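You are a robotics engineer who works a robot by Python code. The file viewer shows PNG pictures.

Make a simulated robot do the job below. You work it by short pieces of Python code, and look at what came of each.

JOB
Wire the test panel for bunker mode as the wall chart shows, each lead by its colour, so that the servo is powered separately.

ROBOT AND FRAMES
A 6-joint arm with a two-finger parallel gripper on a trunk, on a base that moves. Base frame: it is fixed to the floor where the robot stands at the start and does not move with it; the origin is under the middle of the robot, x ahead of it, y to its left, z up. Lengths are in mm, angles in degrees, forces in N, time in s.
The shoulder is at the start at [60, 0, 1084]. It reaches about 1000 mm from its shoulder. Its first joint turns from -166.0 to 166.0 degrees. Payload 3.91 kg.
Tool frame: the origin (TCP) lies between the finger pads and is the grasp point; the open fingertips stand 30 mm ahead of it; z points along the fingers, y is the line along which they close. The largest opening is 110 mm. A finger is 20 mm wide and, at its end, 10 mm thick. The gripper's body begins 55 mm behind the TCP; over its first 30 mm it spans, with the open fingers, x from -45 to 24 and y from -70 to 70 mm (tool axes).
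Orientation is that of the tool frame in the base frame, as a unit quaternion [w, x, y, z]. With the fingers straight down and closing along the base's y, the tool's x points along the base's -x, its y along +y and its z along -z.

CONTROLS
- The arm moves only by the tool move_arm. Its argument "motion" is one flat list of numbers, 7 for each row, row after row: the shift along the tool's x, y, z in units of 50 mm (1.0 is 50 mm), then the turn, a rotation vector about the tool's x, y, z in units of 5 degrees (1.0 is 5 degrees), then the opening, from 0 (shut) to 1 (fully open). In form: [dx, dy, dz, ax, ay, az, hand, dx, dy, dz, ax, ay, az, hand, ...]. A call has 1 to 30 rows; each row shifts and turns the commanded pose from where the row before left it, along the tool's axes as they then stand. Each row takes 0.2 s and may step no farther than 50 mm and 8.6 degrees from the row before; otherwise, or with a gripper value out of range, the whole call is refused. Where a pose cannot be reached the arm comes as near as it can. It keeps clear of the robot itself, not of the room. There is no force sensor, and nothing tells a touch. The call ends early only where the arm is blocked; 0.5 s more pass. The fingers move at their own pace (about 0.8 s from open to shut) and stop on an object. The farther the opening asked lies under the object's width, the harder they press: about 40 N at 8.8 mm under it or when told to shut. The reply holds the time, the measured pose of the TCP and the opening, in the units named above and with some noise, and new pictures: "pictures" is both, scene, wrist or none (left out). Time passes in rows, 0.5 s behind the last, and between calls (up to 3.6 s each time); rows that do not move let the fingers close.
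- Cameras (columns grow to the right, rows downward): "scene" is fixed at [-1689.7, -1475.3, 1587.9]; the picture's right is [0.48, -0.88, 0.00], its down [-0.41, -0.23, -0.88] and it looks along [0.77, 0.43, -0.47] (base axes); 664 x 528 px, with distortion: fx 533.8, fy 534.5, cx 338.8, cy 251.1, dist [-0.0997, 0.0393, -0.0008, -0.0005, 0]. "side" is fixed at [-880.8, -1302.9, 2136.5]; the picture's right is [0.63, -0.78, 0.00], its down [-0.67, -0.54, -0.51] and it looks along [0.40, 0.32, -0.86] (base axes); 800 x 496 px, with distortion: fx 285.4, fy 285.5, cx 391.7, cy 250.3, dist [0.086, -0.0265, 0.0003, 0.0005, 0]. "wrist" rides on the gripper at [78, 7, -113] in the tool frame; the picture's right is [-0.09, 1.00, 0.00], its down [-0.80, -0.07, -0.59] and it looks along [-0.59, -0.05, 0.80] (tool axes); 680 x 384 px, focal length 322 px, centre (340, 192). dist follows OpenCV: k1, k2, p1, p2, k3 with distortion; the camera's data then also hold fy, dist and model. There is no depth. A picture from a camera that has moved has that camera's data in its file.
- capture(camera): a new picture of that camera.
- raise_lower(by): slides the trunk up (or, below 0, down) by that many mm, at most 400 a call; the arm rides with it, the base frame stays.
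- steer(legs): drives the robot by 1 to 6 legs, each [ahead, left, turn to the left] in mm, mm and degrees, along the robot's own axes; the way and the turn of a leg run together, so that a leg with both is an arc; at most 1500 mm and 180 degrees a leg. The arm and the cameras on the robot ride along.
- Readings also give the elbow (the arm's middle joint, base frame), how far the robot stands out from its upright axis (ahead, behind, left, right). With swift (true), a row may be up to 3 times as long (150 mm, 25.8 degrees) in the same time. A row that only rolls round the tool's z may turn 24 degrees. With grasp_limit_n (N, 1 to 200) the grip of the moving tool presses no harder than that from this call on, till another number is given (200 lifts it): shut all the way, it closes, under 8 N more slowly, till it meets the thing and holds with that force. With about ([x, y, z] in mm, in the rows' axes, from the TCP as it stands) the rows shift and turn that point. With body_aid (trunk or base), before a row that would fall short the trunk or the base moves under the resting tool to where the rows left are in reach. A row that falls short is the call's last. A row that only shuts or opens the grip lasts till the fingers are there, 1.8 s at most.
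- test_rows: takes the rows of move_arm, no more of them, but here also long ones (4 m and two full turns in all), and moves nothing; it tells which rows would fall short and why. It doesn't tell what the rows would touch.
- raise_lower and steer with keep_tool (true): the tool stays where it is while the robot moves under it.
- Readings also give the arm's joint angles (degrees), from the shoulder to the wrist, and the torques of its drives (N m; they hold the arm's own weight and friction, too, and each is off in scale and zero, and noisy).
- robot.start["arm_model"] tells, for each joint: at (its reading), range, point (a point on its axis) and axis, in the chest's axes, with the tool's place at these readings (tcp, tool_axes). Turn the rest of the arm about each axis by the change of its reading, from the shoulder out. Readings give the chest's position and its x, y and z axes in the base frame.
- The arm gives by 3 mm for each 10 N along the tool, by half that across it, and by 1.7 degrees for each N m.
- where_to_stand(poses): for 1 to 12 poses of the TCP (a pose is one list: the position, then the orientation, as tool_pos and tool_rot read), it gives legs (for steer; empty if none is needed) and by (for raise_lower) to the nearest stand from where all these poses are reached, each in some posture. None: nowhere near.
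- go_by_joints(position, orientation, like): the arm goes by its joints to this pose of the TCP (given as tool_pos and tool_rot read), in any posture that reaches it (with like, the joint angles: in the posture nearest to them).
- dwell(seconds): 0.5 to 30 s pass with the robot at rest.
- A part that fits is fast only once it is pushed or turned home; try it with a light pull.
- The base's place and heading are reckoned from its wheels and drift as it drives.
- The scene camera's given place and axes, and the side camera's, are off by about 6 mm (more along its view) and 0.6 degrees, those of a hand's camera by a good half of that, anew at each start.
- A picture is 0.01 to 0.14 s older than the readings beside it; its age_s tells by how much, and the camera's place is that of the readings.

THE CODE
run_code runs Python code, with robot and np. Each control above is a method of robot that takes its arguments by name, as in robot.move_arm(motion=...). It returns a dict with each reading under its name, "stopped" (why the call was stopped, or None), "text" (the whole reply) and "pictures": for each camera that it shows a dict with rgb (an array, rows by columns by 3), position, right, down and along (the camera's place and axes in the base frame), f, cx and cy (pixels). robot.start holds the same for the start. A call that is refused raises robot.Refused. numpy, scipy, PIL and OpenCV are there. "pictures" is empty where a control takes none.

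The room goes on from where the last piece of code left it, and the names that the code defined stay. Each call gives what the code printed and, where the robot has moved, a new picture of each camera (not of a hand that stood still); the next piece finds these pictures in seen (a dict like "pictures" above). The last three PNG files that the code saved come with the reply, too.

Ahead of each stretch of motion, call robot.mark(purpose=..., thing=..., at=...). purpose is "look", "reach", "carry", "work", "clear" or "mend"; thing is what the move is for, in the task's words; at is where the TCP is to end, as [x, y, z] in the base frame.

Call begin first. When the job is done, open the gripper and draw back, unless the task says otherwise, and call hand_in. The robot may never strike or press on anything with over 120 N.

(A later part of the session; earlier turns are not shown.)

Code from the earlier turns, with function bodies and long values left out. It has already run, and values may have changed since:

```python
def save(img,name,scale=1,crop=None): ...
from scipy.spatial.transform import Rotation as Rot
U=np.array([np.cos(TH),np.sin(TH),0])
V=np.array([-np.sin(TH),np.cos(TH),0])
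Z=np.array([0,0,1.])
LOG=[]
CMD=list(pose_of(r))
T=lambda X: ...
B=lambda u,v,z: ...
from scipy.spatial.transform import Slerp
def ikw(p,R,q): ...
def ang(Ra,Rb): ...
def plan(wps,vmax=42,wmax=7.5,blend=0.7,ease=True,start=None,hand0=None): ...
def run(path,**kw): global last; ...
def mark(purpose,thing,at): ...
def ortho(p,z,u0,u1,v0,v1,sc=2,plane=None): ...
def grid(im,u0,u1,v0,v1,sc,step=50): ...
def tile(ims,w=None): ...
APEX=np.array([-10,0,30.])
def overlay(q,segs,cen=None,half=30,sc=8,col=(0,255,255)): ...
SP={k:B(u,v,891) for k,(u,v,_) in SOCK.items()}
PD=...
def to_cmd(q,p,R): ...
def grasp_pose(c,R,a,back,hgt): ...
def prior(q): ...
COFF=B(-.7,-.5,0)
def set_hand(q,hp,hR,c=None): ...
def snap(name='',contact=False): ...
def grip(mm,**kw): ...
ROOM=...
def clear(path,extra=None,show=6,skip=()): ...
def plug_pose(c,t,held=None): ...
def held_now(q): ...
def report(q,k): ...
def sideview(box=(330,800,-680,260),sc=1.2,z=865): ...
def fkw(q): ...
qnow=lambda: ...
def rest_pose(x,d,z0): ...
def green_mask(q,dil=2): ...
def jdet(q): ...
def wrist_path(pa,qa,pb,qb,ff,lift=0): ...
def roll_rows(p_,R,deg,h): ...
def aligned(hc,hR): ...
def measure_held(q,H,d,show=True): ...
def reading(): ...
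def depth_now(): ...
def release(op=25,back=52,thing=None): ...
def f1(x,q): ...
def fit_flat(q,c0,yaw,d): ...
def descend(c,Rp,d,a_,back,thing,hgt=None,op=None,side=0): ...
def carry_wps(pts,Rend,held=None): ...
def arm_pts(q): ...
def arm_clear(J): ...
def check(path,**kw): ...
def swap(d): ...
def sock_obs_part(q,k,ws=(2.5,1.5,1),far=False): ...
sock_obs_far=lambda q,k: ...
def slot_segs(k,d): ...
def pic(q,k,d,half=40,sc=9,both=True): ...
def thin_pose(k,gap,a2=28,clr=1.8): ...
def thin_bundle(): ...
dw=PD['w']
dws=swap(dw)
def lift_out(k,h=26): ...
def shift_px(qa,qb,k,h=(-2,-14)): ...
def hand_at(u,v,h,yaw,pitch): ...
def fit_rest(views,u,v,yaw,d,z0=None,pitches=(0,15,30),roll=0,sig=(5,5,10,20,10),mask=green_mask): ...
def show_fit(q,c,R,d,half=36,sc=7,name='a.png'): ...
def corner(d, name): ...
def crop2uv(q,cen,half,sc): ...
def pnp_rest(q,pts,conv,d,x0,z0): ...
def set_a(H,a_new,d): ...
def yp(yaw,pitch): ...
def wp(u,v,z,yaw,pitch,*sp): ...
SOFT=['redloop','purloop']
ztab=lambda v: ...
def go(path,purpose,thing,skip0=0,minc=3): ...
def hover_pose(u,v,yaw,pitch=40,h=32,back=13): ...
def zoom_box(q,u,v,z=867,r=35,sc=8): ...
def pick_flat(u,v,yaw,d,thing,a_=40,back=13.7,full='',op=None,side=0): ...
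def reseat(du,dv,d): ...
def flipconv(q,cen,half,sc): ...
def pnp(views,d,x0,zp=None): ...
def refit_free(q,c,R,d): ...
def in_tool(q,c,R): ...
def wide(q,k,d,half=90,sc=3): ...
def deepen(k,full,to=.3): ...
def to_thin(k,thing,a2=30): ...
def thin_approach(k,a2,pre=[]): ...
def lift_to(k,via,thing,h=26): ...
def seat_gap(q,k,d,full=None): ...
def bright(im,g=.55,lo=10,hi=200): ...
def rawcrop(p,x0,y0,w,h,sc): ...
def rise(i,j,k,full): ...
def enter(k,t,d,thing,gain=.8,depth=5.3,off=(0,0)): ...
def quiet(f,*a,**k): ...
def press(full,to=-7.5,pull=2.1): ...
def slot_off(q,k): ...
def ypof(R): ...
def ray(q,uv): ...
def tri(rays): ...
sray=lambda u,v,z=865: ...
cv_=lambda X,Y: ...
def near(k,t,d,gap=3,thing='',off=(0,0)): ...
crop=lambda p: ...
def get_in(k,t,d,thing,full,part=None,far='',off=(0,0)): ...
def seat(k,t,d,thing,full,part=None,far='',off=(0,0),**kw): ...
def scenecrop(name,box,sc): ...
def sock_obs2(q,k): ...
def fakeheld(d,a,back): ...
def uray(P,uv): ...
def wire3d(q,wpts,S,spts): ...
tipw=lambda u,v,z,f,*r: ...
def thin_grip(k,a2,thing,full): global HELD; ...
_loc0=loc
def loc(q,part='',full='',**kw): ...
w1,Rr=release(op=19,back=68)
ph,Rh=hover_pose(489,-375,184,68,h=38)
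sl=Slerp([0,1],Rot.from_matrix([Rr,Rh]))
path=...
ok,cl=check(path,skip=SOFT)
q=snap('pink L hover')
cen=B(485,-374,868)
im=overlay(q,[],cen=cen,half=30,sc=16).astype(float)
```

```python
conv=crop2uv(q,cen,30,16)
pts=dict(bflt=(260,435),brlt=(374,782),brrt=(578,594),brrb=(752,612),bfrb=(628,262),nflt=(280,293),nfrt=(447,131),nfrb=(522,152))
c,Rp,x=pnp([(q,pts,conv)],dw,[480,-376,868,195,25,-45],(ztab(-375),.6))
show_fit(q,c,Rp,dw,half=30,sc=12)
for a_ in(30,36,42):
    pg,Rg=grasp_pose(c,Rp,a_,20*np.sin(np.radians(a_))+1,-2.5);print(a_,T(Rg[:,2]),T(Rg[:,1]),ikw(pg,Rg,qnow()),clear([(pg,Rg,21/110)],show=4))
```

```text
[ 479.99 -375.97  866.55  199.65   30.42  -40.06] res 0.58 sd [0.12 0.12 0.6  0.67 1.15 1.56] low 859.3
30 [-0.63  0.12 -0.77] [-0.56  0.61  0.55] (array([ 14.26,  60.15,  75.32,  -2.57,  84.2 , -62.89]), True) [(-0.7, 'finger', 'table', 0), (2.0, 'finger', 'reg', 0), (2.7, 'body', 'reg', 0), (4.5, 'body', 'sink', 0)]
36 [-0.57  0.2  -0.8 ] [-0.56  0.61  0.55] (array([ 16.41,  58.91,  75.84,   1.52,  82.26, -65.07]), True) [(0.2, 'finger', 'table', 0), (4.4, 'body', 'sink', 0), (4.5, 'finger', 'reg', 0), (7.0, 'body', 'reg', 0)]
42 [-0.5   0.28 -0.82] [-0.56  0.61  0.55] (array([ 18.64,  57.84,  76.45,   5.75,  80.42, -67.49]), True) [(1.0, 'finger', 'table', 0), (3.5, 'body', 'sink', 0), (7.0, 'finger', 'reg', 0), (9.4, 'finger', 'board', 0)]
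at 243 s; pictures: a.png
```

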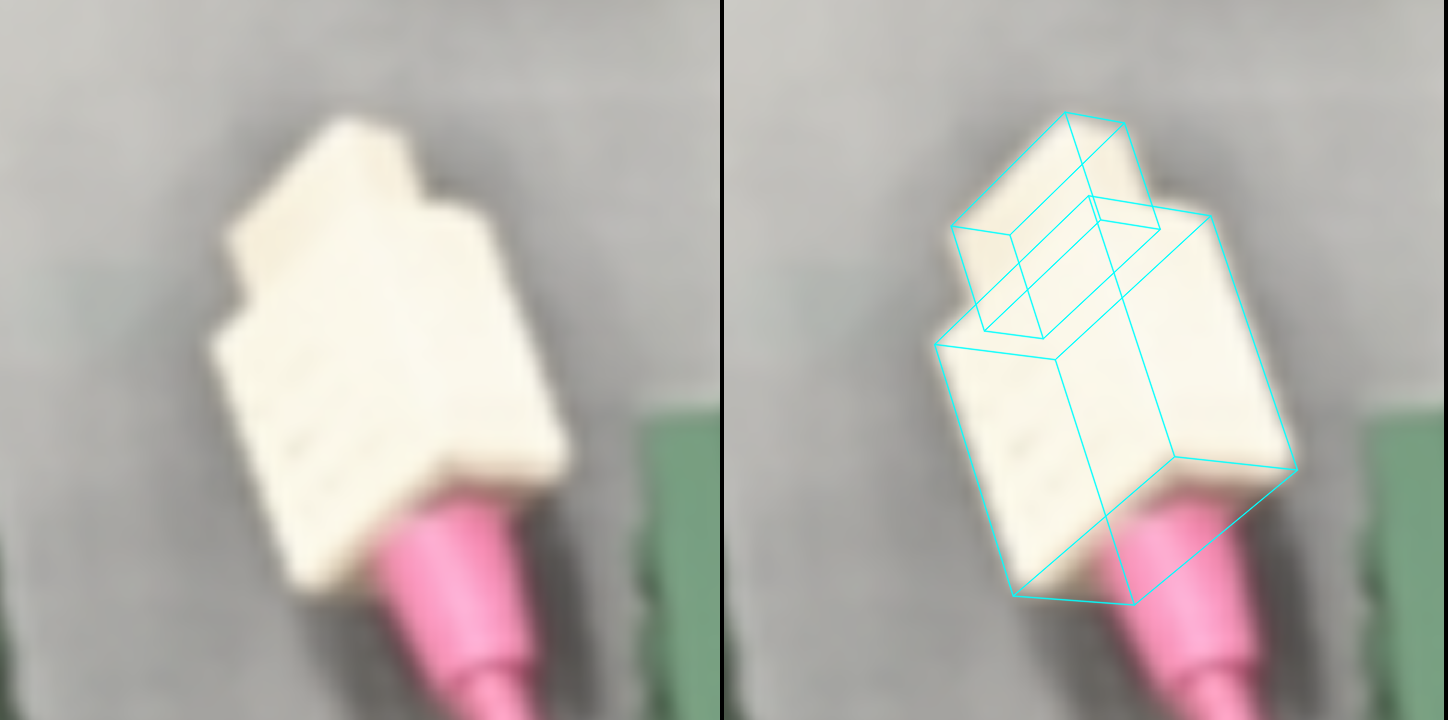

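```python
save(np.concatenate([tile([grid(ortho(LOG[i],z,530,595,-505,-400,sc=6),530,595,-505,-400,6,10) for z in(891.8,899,906)]) for i in(77,78)],0),'a.png')
```

```text
at 243 s; pictures: a.png
```

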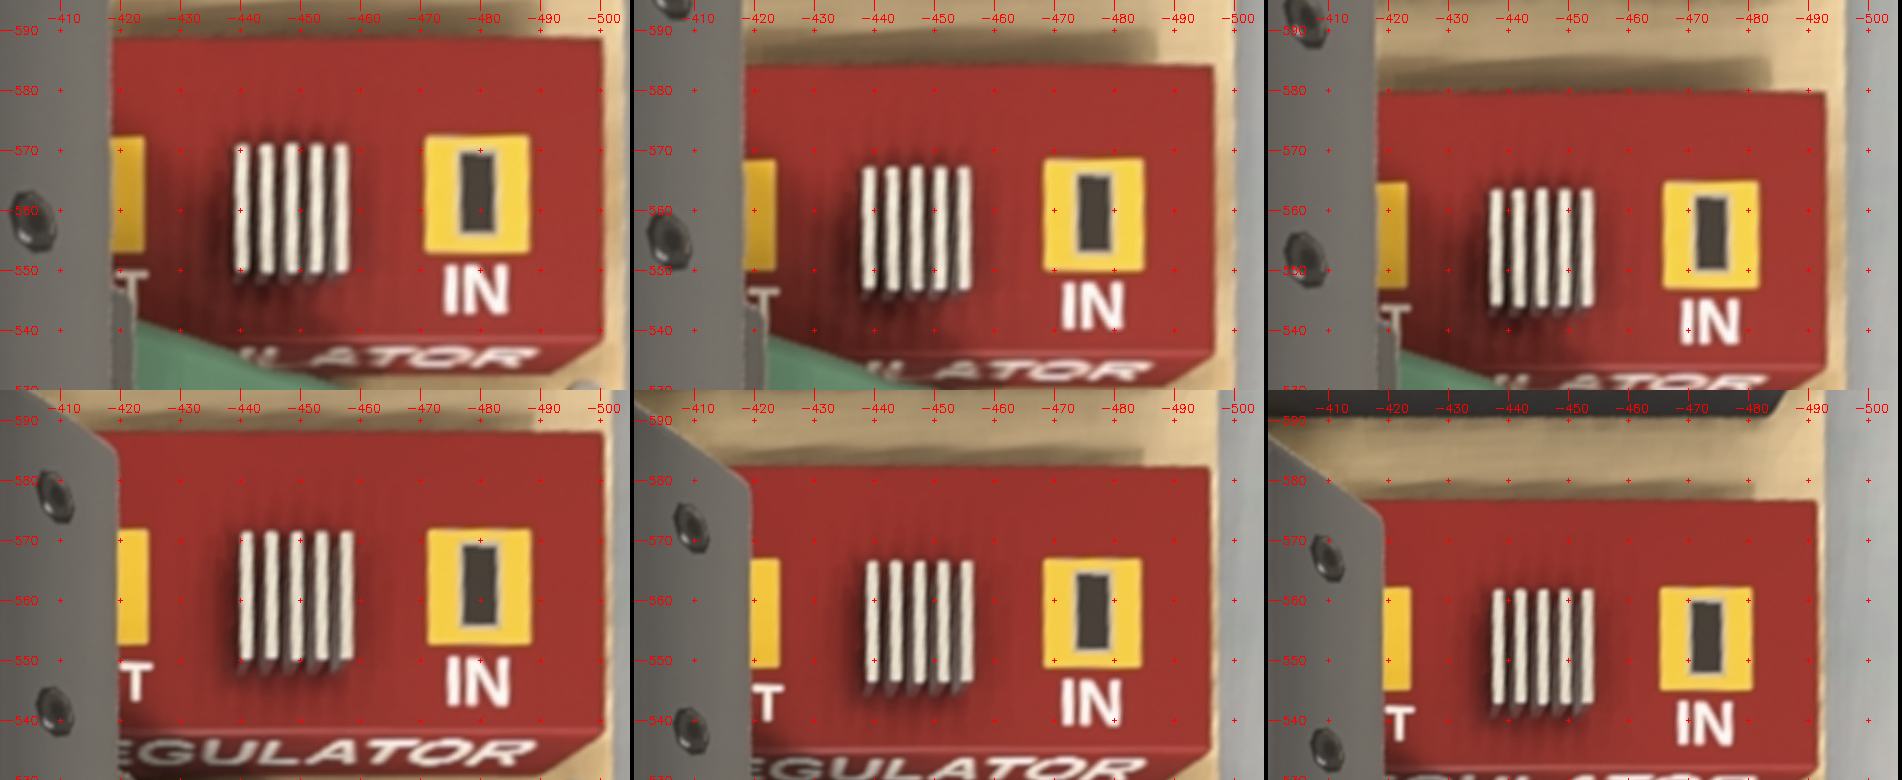

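```python
ROOM['sink']=(547,569,-458,-437,800,898);ROOM['reg']=(537,590,-501,-394,800,892)
pg,Rg=grasp_pose(c,Rp,40,13.9,-2.3);print(clear([(pg,Rg,19/110)],show=5))
off=.5*(q['cp']-q['hp'])-.5*COFF
path=plan([(pg+off-34*Rg[:,2],Rg,22/110),(pg+off-15*Rg[:,2],Rg,20/110,.6)],vmax=20,wmax=7.5,blend=.5)
print([T(a+R_@APEX).round().tolist() for a,R_,h in path])
go(path,'reach','pink lead',0);q1=q;q=snap('pink L near')
c2,R2=refit_free(q,c,Rp,dw);H0=in_tool(q,c2,R2);show_fit(q,c2,R2,dw,half=30,sc=14)
```

```text
[(1.5, 'finger', 'table', 0), (7.7, 'finger', 'reg', 0), (9.9, 'finger', 'board', 0), (10.2, 'body', 'reg', 0), (12.3, 'body', 'sink', 0)]
[[504.0, -374.0, 897.0], [505.0, -374.0, 897.0], [506.0, -374.0, 897.0], [507.0, -375.0, 897.0], [508.0, -375.0, 898.0], [509.0, -376.0, 898.0], [509.0, -377.0, 899.0], [508.0, -377.0, 897.0], [503.0, -375.0, 889.0], [500.0, -373.0, 884.0]]
10 rows; nan 0 end q [ 18.  58.  75.   4.  83. -67.] margin [146.  60.  65. 159.  30. 105.] forearm: wall 73, above 1015 12
  clear [(6.6, 'finger', 'reg', 8), (13.4, 'finger', 'board', 8), (13.5, 'finger', 'table', 9)]
  soft [(97.9, 'back', 'whiloop', 0), (108.7, 'body', 'whiloop', 0), (126.2, 'wrist', 'whiloop', 0)]
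t 245.7 at [ 508.39 -391.15  909.8 ] err [-0.96 -2.92 -0.81] deg 0.48 open 19.7 stopped None q [ 18.2  57.1  75.2   4.3  82.9 -66.7] chestz 1087.0
refit [-1.2   0.77  0.61] 0.16
in tool [-0.74 -0.23 53.03] skew [-0.14 -0.    0.51] clear 10.7 apex [ 499.21 -374.82  883.97]
at 246 s; pictures: scene, wrist, side, a.png
```

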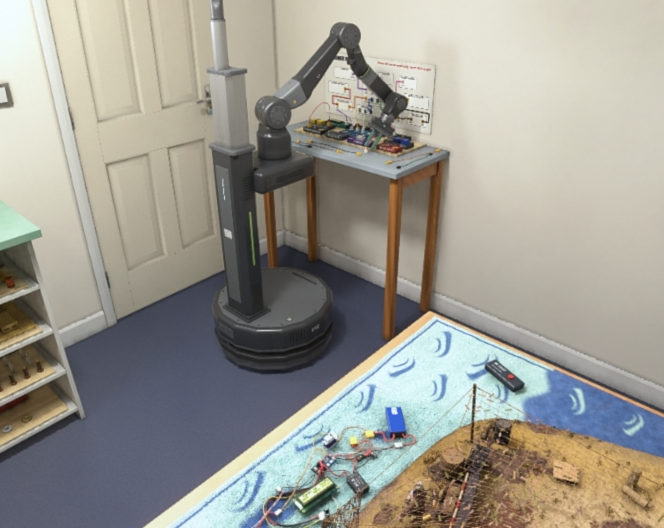

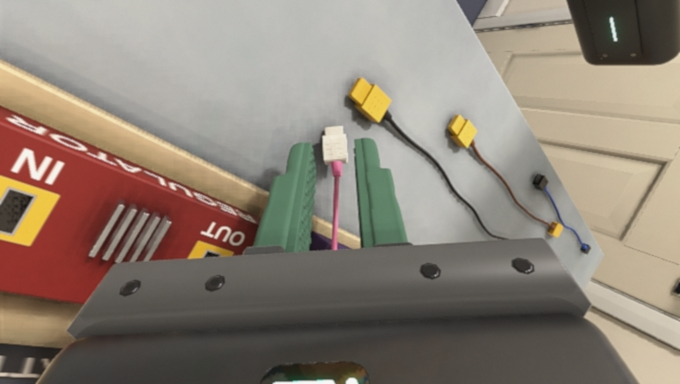

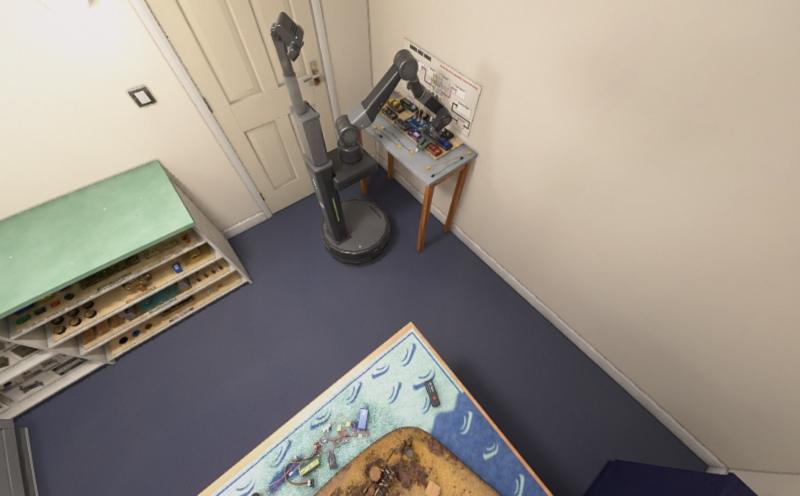

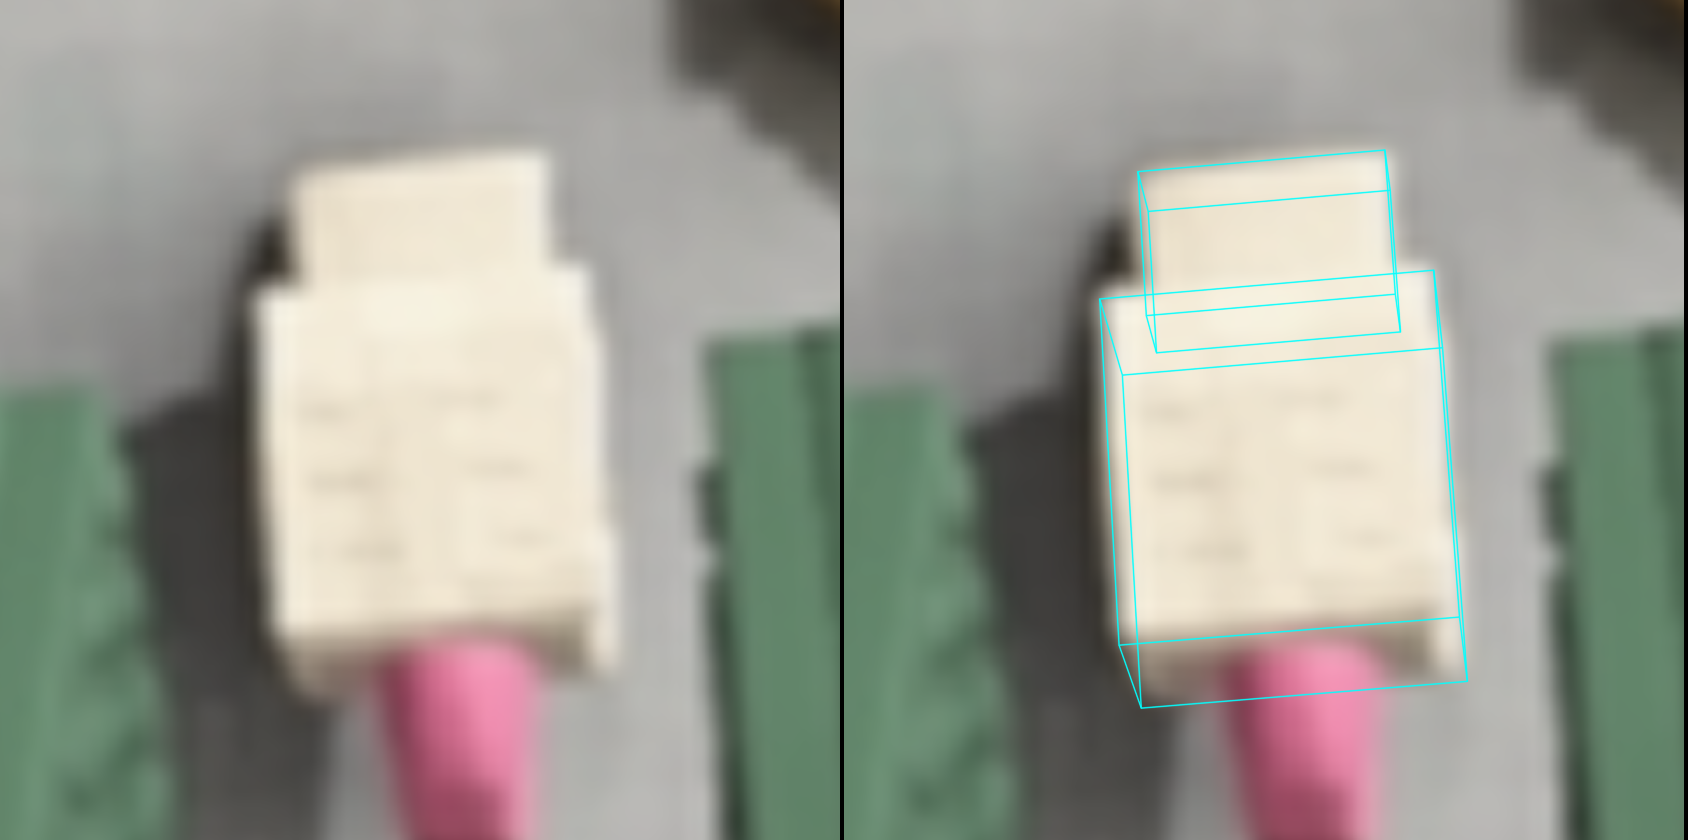

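```python
conv2=crop2uv(q,c2-5*R2[:,0],30,14)
pts2=dict(bflt=(254,292),bfrt=(587,263),brlt=(275,640),brrt=(608,613),brlb=(301,703),brrb=(622,678),nflt=(293,171),nfrt=(546,148))
c3,R3,x3=pnp([(q1,pts,conv),(q,pts2,conv2)],dw,x,(ztab(-375),1))
H0=in_tool(q,c3,R3)
pg,Rg=grasp_pose(c3,R3,40,14.0,-2.4);print(ang(Rg,q['hR']),clear([(pg,Rg,19/110)],show=2))
pc,Rc=to_cmd(q,pg,Rg);pc=pc+.3*(-COFF-(q['cp']-q['hp']))
path=plan([(pc,Rc,19/110)],vmax=9,blend=.4);mark('reach','pink lead',pg);run(path);q=snap('pink L down')
c2,R2=refit_free(q,c3,R3,dw);H0=in_tool(q,c2,R2);show_fit(q,c2,R2,dw,half=30,sc=12)
```

```text
[ 480.57 -375.8   865.99  200.04   29.88  -41.32] res 1.54 sd [0.08 0.11 0.22 0.56 0.73 1.2 ] low 858.7
in tool [-0.56  0.01 54.14] skew [-1.6   0.   -0.19] clear 11.4 apex [ 499.21 -374.82  883.97]
1.8161259976760322 [(0.4, 'finger', 'table', 0), (5.4, 'finger', 'reg', 0)]
t 246.6 at [ 500.96 -385.7   897.9 ] err [-2.23 -1.9   0.4 ] deg 0.25 open 19.8 stopped None q [ 17.7  58.5  75.8   3.9  82.3 -67.7] chestz 1087.0
refit [-0.53 -0.53 -0.01] 0.18
in tool [-0.02  0.18 38.73] skew [ 0.09 -0.   -0.04] clear 0.3 apex [ 491.73 -369.97  871.61]
at 247 s; pictures: scene, wrist, side, a.png
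```

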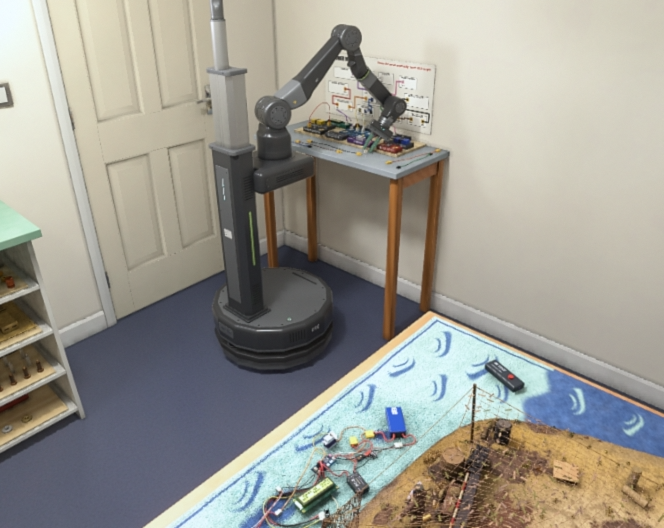

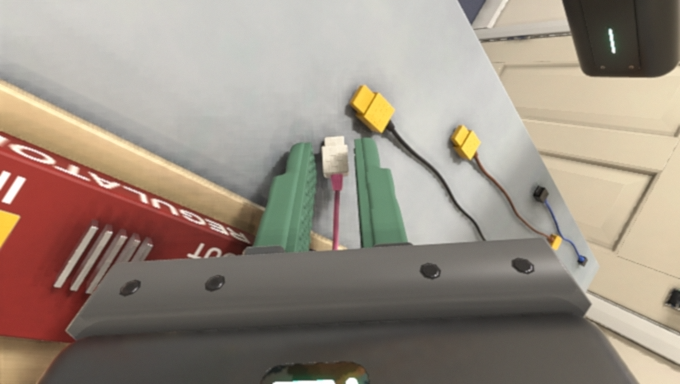

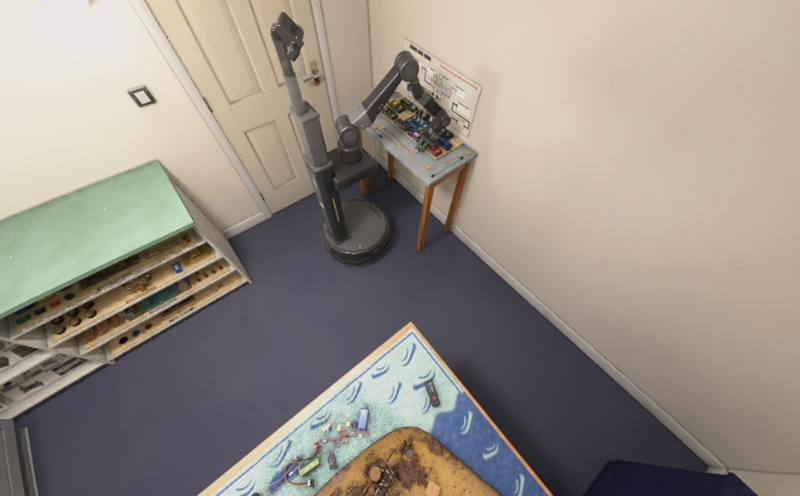

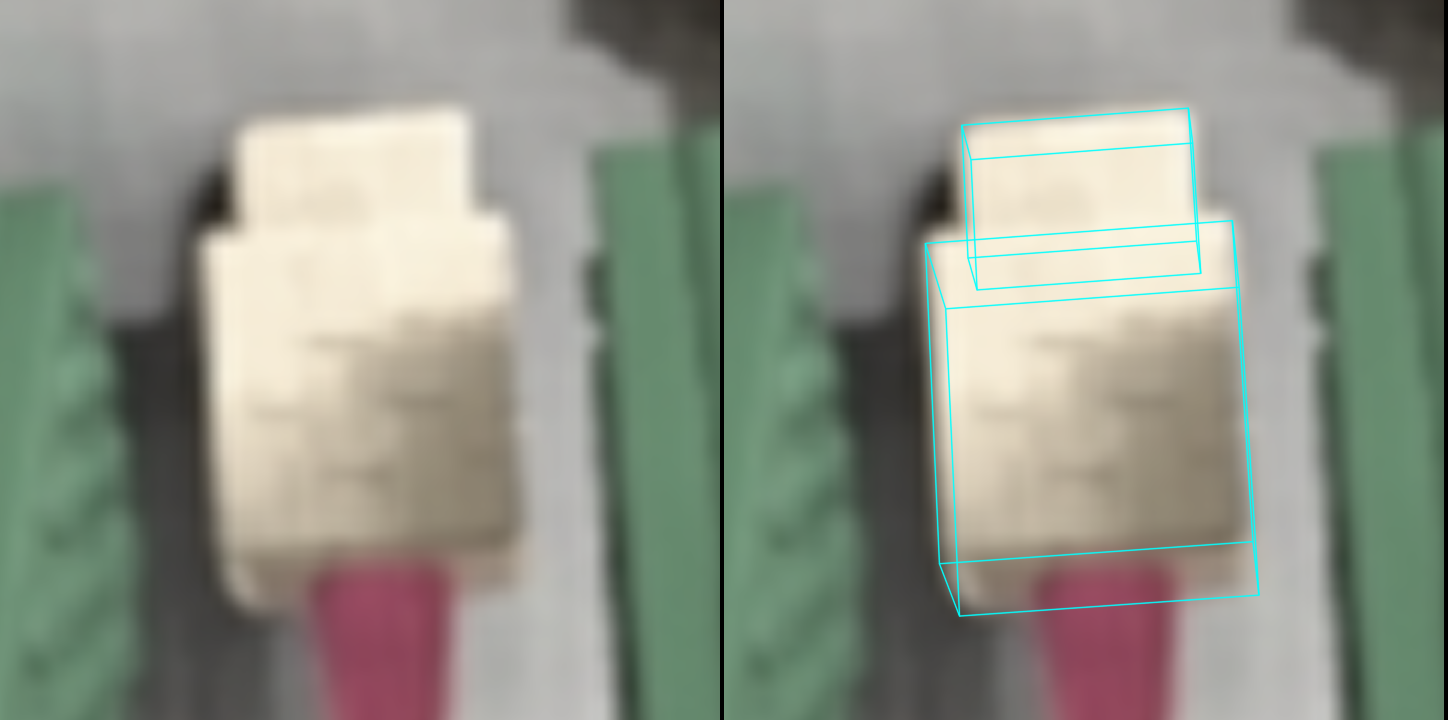

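```python
grip(0);q=snap('pink L shut');HELD=measure_held(q,H0,dw)
a,R=plug_pose(SP['MODE']+26*Z,-V);c0=held_now(q)[0]
wps=carry_wps([(c0+B(0,0,28),0,.7),(B(515,-335,935),.25),(B(580,-275,948),.65),(B(648,-252,930),.97)],R)+[(a-COFF,R,None,.5)]
path=plan(wps,vmax=35,wmax=7.5);check(path[1:],skip=SOFT);print(ang(CMD[1],R))
```

```text
t 247.3 at [ 501.5  -384.95  897.1 ] err [-1.68 -1.16 -0.4 ] deg 0.15 open 11.7 stopped None q [ 17.7  58.5  75.8   3.9  82.4 -67.6] chestz 1087.0
nose [ 0.09 -0.1  10.44] e 0.13 rear [-0.3]
held [ 0.03 -0.   38.8 ] a=39.7 finger clearance 0.4
11 rows; nan 0 end q [  15.   57.   63.   39.   76. -120.] margin [147.  61.  61. 125.  30.  52.] forearm: wall 24, above 1015 32
  clear [(26.2, 'finger', 'ctrl', 10), (26.2, 'finger', 'servo', 0), (27.0, 'finger', 'reg', 0), (30.0, 'finger', 'board', 0)]
65.98724257906355
at 247 s; pictures: scene, wrist, side, a.png
```

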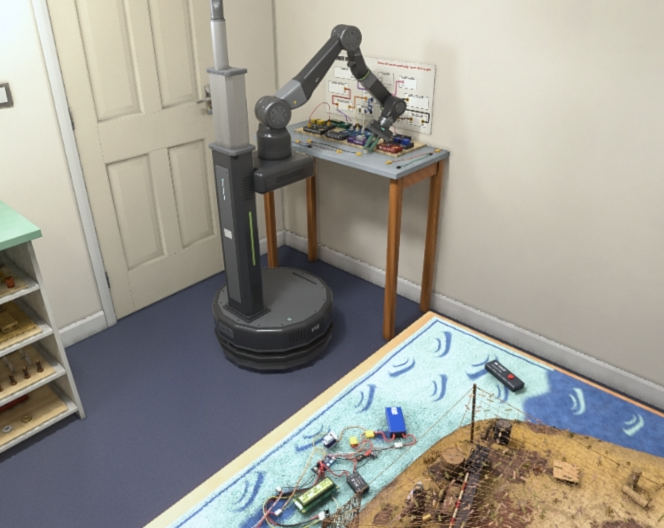

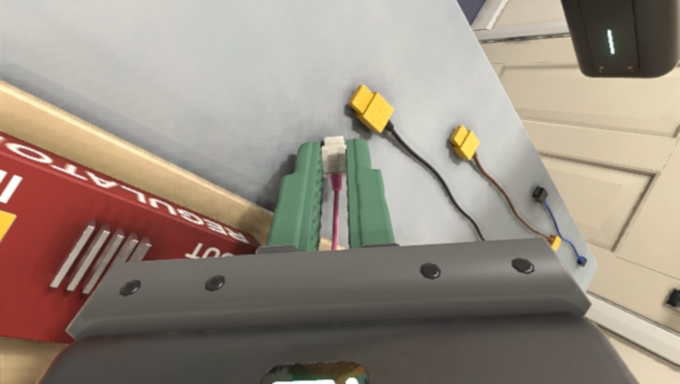

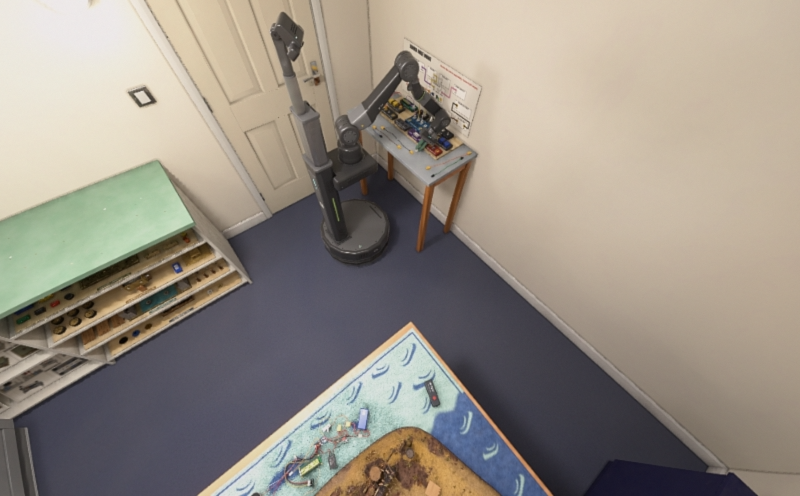

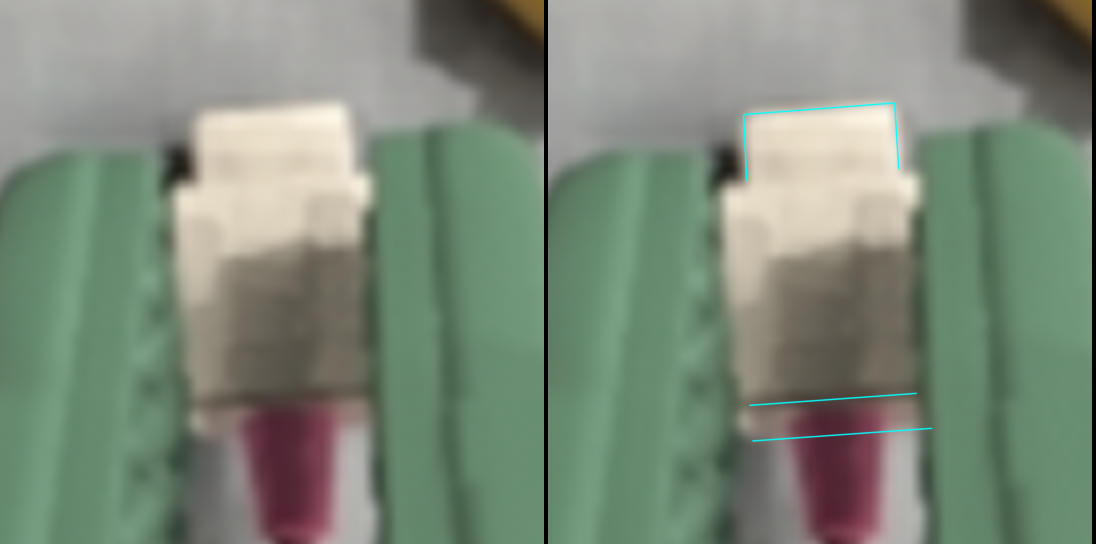

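```python
go(path,'carry','pink lead',1)
q=snap('MODE hover');loc(q,full='MODE AUX POWER');report(q,'MODE');print(slot_off(q,'MODE'));save(wide(q,'MODE',dw),'a.png')
save(tile([scenecrop('scene',(320,80,420,170),9),scenecrop('side',(380,85,470,175),9)]),'b.png')
```

```text
11 rows; nan 0 end q [  15.   57.   63.   39.   76. -120.] margin [147.  61.  61. 125.  30.  52.] forearm: wall 24, above 1015 32
  clear [(26.2, 'finger', 'ctrl', 10), (26.2, 'finger', 'servo', 0), (27.0, 'finger', 'reg', 0)]
  soft [(7.7, 'finger', 'whiloop', 10), (37.7, 'body', 'whiloop', 10), (62.7, 'finger', 'yelloop', 10)]
t 250.2 at [ 662.32 -275.25  945.6 ] err [-1.4  -0.66 -2.05] deg 0.37 open 11.7 stopped None q [  14.9   56.5   63.5   39.4   76.2 -120.8] chestz 1087.0
loc res {'MODE': [0.0, -0.0], 'AUX': [-0.1, 0.0], 'POWER': [0.0, -0.0]} shift [-0.22  0.33 -0.04]
plug-sock [-0.2   0.04 24.53] cmd-hand [0.76 0.51 1.52] tilt [0.1  0.06 0.25] torq [-0.32, -27.86, 0.8, -5.76, -0.36, 0.15, -0.06]
[0.16 0.81 5.57 2.33]
at 250 s; pictures: scene, wrist, side, a.png, b.png
```

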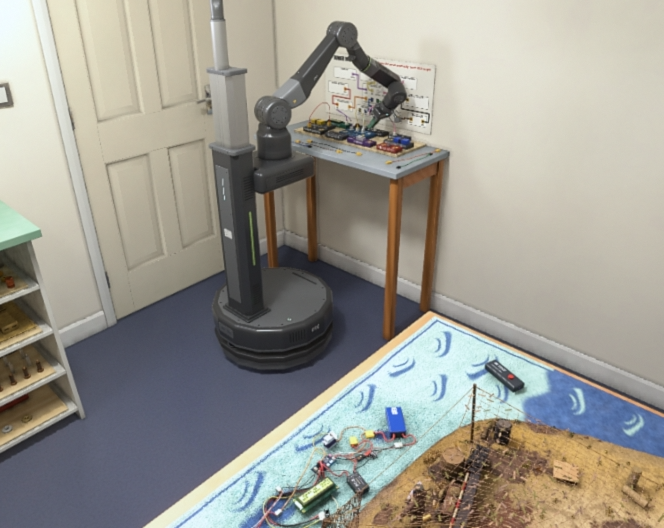

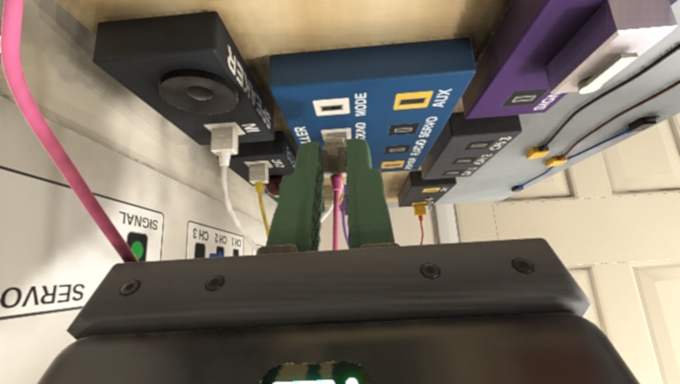

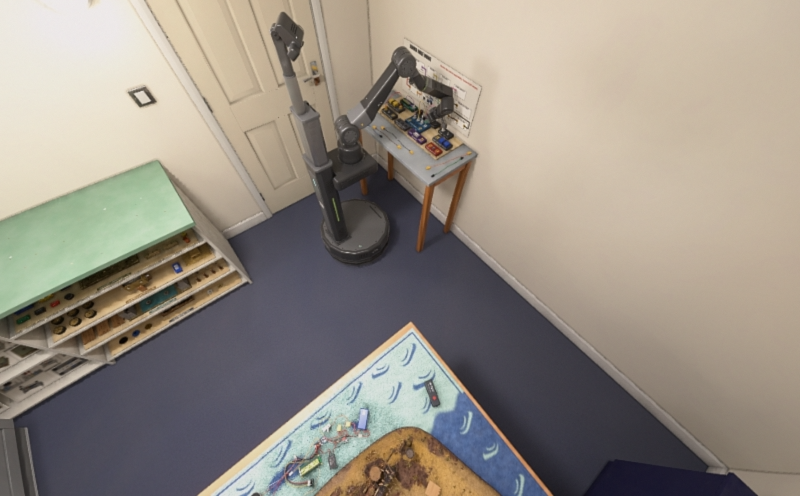

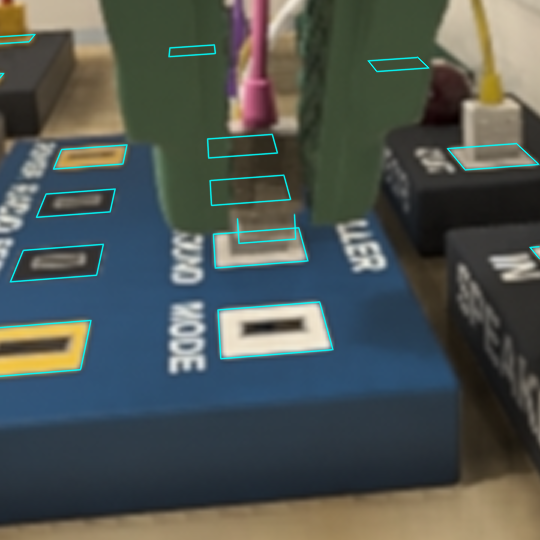

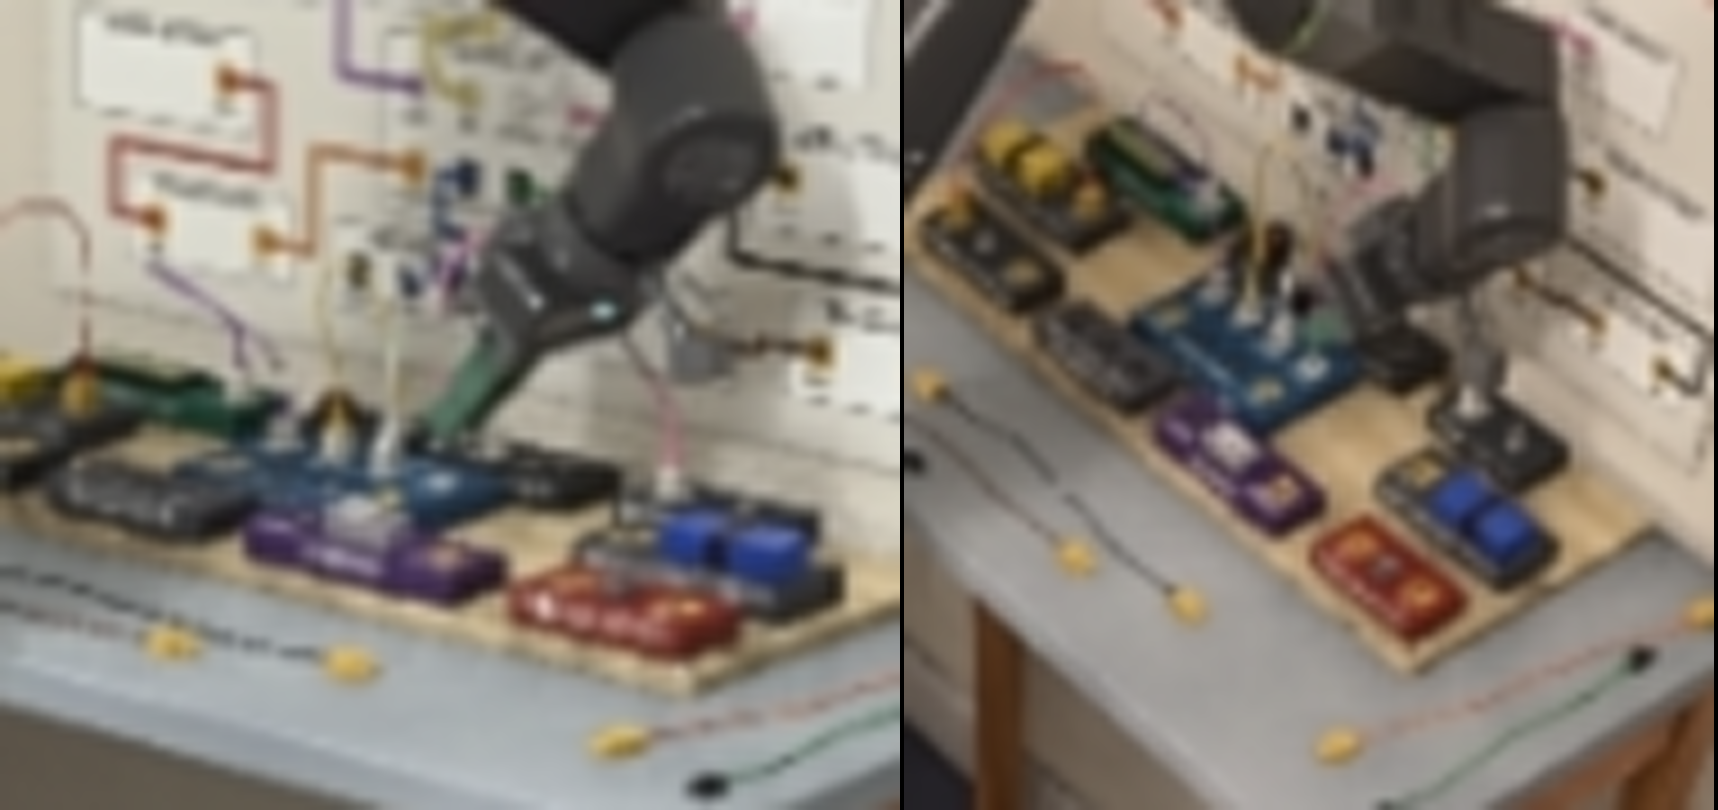

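```python
r=seat('MODE',-V,dw,'pink lead','AUX POWER MODE/p',off=(0.1,.8))
```

```text
t 250.9 at [ 662.45 -273.58  930.6 ] err [-1.41  0.2  -0.74] deg 0.17 open 11.7 stopped None q [  14.8   57.6   64.2   39.7   74.1 -121.6] chestz 1087.0
loc res {'AUX': [-0.0, 0.1], 'POWER': [-0.1, -0.1], 'MODE': [0.1, -0.1]} shift [-0.49  0.35 -0.26]
plug-sock [-0.47  1.23  8.7 ] cmd-hand [ 1.45 -0.05  0.88] tilt [-0.14 -0.03  0.01] torq [-1.01, -28.9, 0.59, -5.9, -0.45, 0.12, -0.03]
t 252.2 at [ 662.51 -274.28  924.9 ] err [-1.81 -0.16  1.45] deg 0.37 open 11.7 stopped None q [  14.9   58.3   64.    40.1   74.  -122.2] chestz 1087.1
   plug-sock [-0.16  1.12  2.94] cmd 1.0 torq [ -0.06 -24.4   -4.06  -1.09  -0.29  -0.12]
loc res {'AUX': [0.0, 0.1], 'POWER': [-0.0, -0.0], 'MODE': [-0.0, -0.1]} shift [-0.01  0.1   0.72]
plug-sock [0.   1.09 3.64] cmd-hand [ 1.55 -0.1  -1.81] tilt [ 0.16 -0.25  0.02] torq [-0.06, -24.4, 0.54, -4.06, -1.09, -0.29, -0.12]
t 253.2 at [ 661.95 -274.1   920.9 ] err [-2.36  0.02  5.95] deg 0.74 open 11.7 stopped None q [  15.1   59.    63.6   40.4   74.1 -122.6] chestz 1086.0
plug-sock [ 0.06  0.96 -0.18] cmd-hand [ 1.5   0.27 -6.31] tilt [ 0.59 -0.28  0.04] torq [0.28, -18.71, 0.48, -2.87, -2.02, -1.49, -0.12]
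t 254.0 at [ 663.84 -274.28  922.  ] err [-0.47 -0.15 -2.46] deg 0.26 open 11.7 stopped None q [  14.8   58.4   64.1   39.7   73.5 -122. ] chestz 1084.5
plug-sock [ 0.68 -1.26  0.86] cmd-hand [0.73 1.99 1.75] tilt [-0.36 -0.01  0.06] torq [-1.2, -31.99, 0.82, -7.21, 0.02, 0.38, -0.07]
rose by 1.03 hm -0.1
at 254 s; pictures: scene, wrist, side, a.png
```

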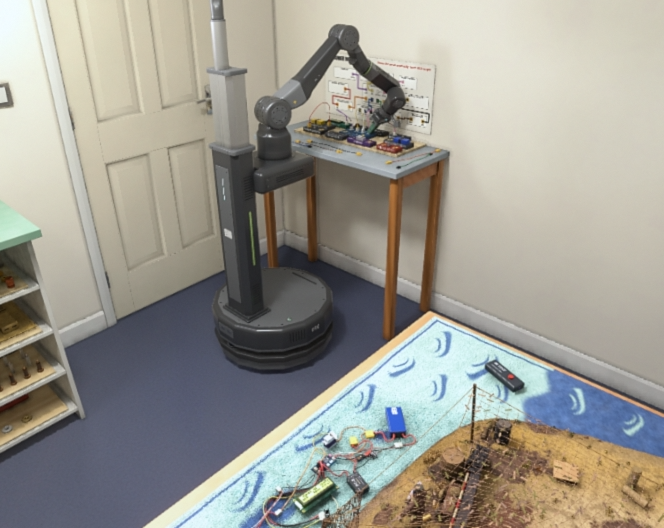

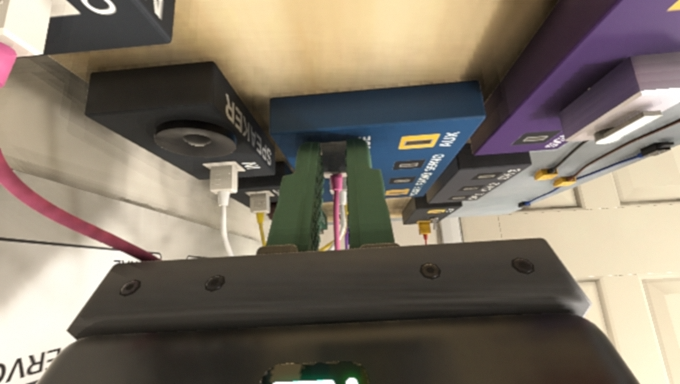

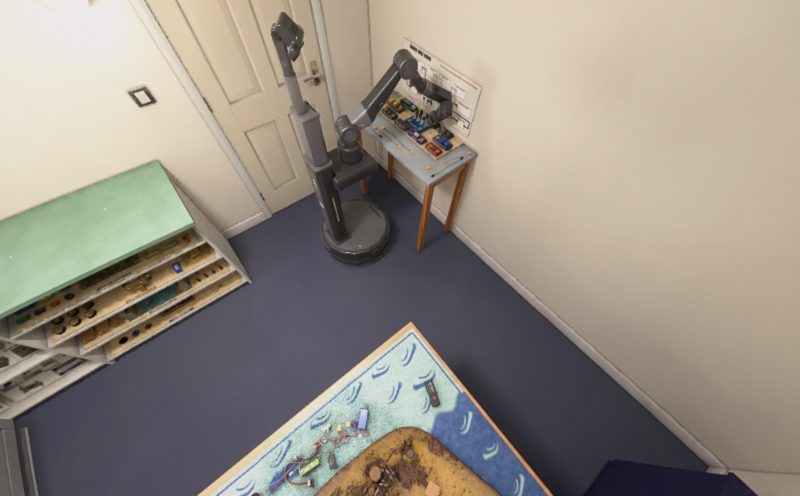

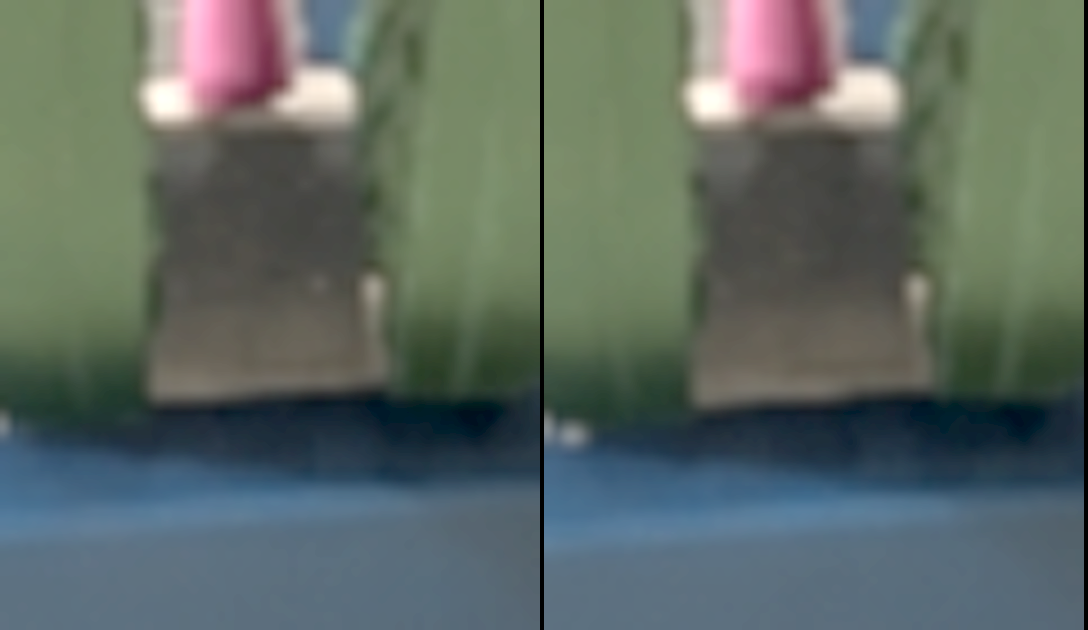

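```python
for p in r: set_hand(p,*prior(p));quiet(loc,p,full='AUX POWER SPK/p');report(p,'MODE')
print('px rise',shift_px(r[0],r[1],'MODE'))
dy=PD['y'];iP=[i for i,p in enumerate(LOG) if p['name']=='pink L hover'][0]
for i in(77,78,iP): cO,RO=fit_flat(LOG[i],B(434,-539,ztab(-539)+4.1),188,dy)
save(tile([zoom_box(LOG[78],440,-538),zoom_box(LOG[iP],440,-538)]),'a.png')
cO,RO=fit_flat(LOG[78],B(434,-539,ztab(-539)+4.1),188,dy)
for a_ in(40,43,46):
    pg,Rg=grasp_pose(cO,RO,a_,20*np.sin(np.radians(a_))+1.3,-3.4);print(a_,ikw(pg,Rg,np.array([25,55,80,0,80,-20.]))[0],clear([(pg,Rg,24/110)],show=4))
def tract(pts,F,L,k=18):
    F=np.array(F,float);out=[]
    P=np.concatenate([np.linspace(a,b,30) for a,b in zip(pts[:-1],pts[1:])])
    for p in P:
        Lh=np.sqrt(max((L-k)**2-(p[2]-863)**2,900));d_=F-p[:2];n=np.linalg.norm(d_)
        if n>Lh: F=p[:2]+d_/n*Lh
        out.append(F.copy())
    return np.array(out)
for pts in ([(435,-538,863),(400,-540,920),(300,-530,1050),(400,-400,1060),(510,-200,1000),(561,-32,920)],[(435,-538,863),(410,-545,930),(350,-540,1100),(450,-400,1090),(510,-200,1010),(561,-32,920)]):
    F=tract(np.array(pts,float),(741,-598),313);print(F[::10].round().tolist(),'corner %.0f'%np.min(np.linalg.norm(np.maximum(np.c_[526-F[:,0],-517-F[:,1]],0),axis=1)),'black %.0f'%np.min(np.linalg.norm(F-[449,-365],axis=1)))
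```

```text
plug-sock [ 0.01  1.08 -0.16] cmd-hand [ 1.56  0.14 -6.33] tilt [ 0.59 -0.3   0.03] torq [-1.2, -31.99, 0.82, -7.21, 0.02, 0.38, -0.07]
plug-sock [0.07 1.01 0.03] cmd-hand [ 1.38 -0.24  2.61] tilt [-0.27 -0.05 -0.01] torq [-1.2, -31.99, 0.82, -7.21, 0.02, 0.38, -0.07]
px rise 0.23496338958657786
flat [ 434.12 -537.73  180.18] 0.21
flat [ 434.71 -537.53  179.07] 0.31
flat [ 434.33 -537.07  177.  ] 0.22
flat [ 434.71 -537.53  179.07] 0.31
40 [ 27.2   68.27  65.86 -20.01  92.48 -18.64] [(-0.4, 'body', 'reg', 0), (0.1, 'finger', 'table', 0), (12.7, 'back', 'reg', 0), (16.7, 'body', 'board', 0)]
43 [ 27.49  66.77  67.48 -19.26  89.46 -18.79] [(0.1, 'finger', 'table', 0), (0.5, 'body', 'reg', 0), (18.5, 'back', 'reg', 0), (21.3, 'body', 'board', 0)]
46 [ 27.82  65.29  69.13 -18.51  86.39 -18.99] [(0.1, 'finger', 'table', 0), (4.9, 'body', 'reg', 0), (23.5, 'body', 'sink', 0), (24.2, 'back', 'reg', 0)]
[[724.0, -595.0], [712.0, -592.0], [699.0, -590.0], [685.0, -588.0], [639.0, -580.0], [584.0, -572.0], [526.0, -563.0], [526.0, -563.0], [526.0, -563.0], [526.0, -563.0], [521.0, -552.0], [511.0, -510.0], [509.0, -461.0], [511.0, -415.0], [515.0, -366.0]] corner 5 black 66
[[724.0, -595.0], [716.0, -593.0], [705.0, -591.0], [694.0, -589.0], [653.0, -583.0], [597.0, -575.0], [524.0, -564.0], [524.0, -564.0], [524.0, -564.0], [524.0, -564.0], [518.0, -543.0], [512.0, -501.0], [511.0, -456.0], [512.0, -413.0], [516.0, -365.0]] corner 4 black 67
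at 254 s; pictures: a.png
```

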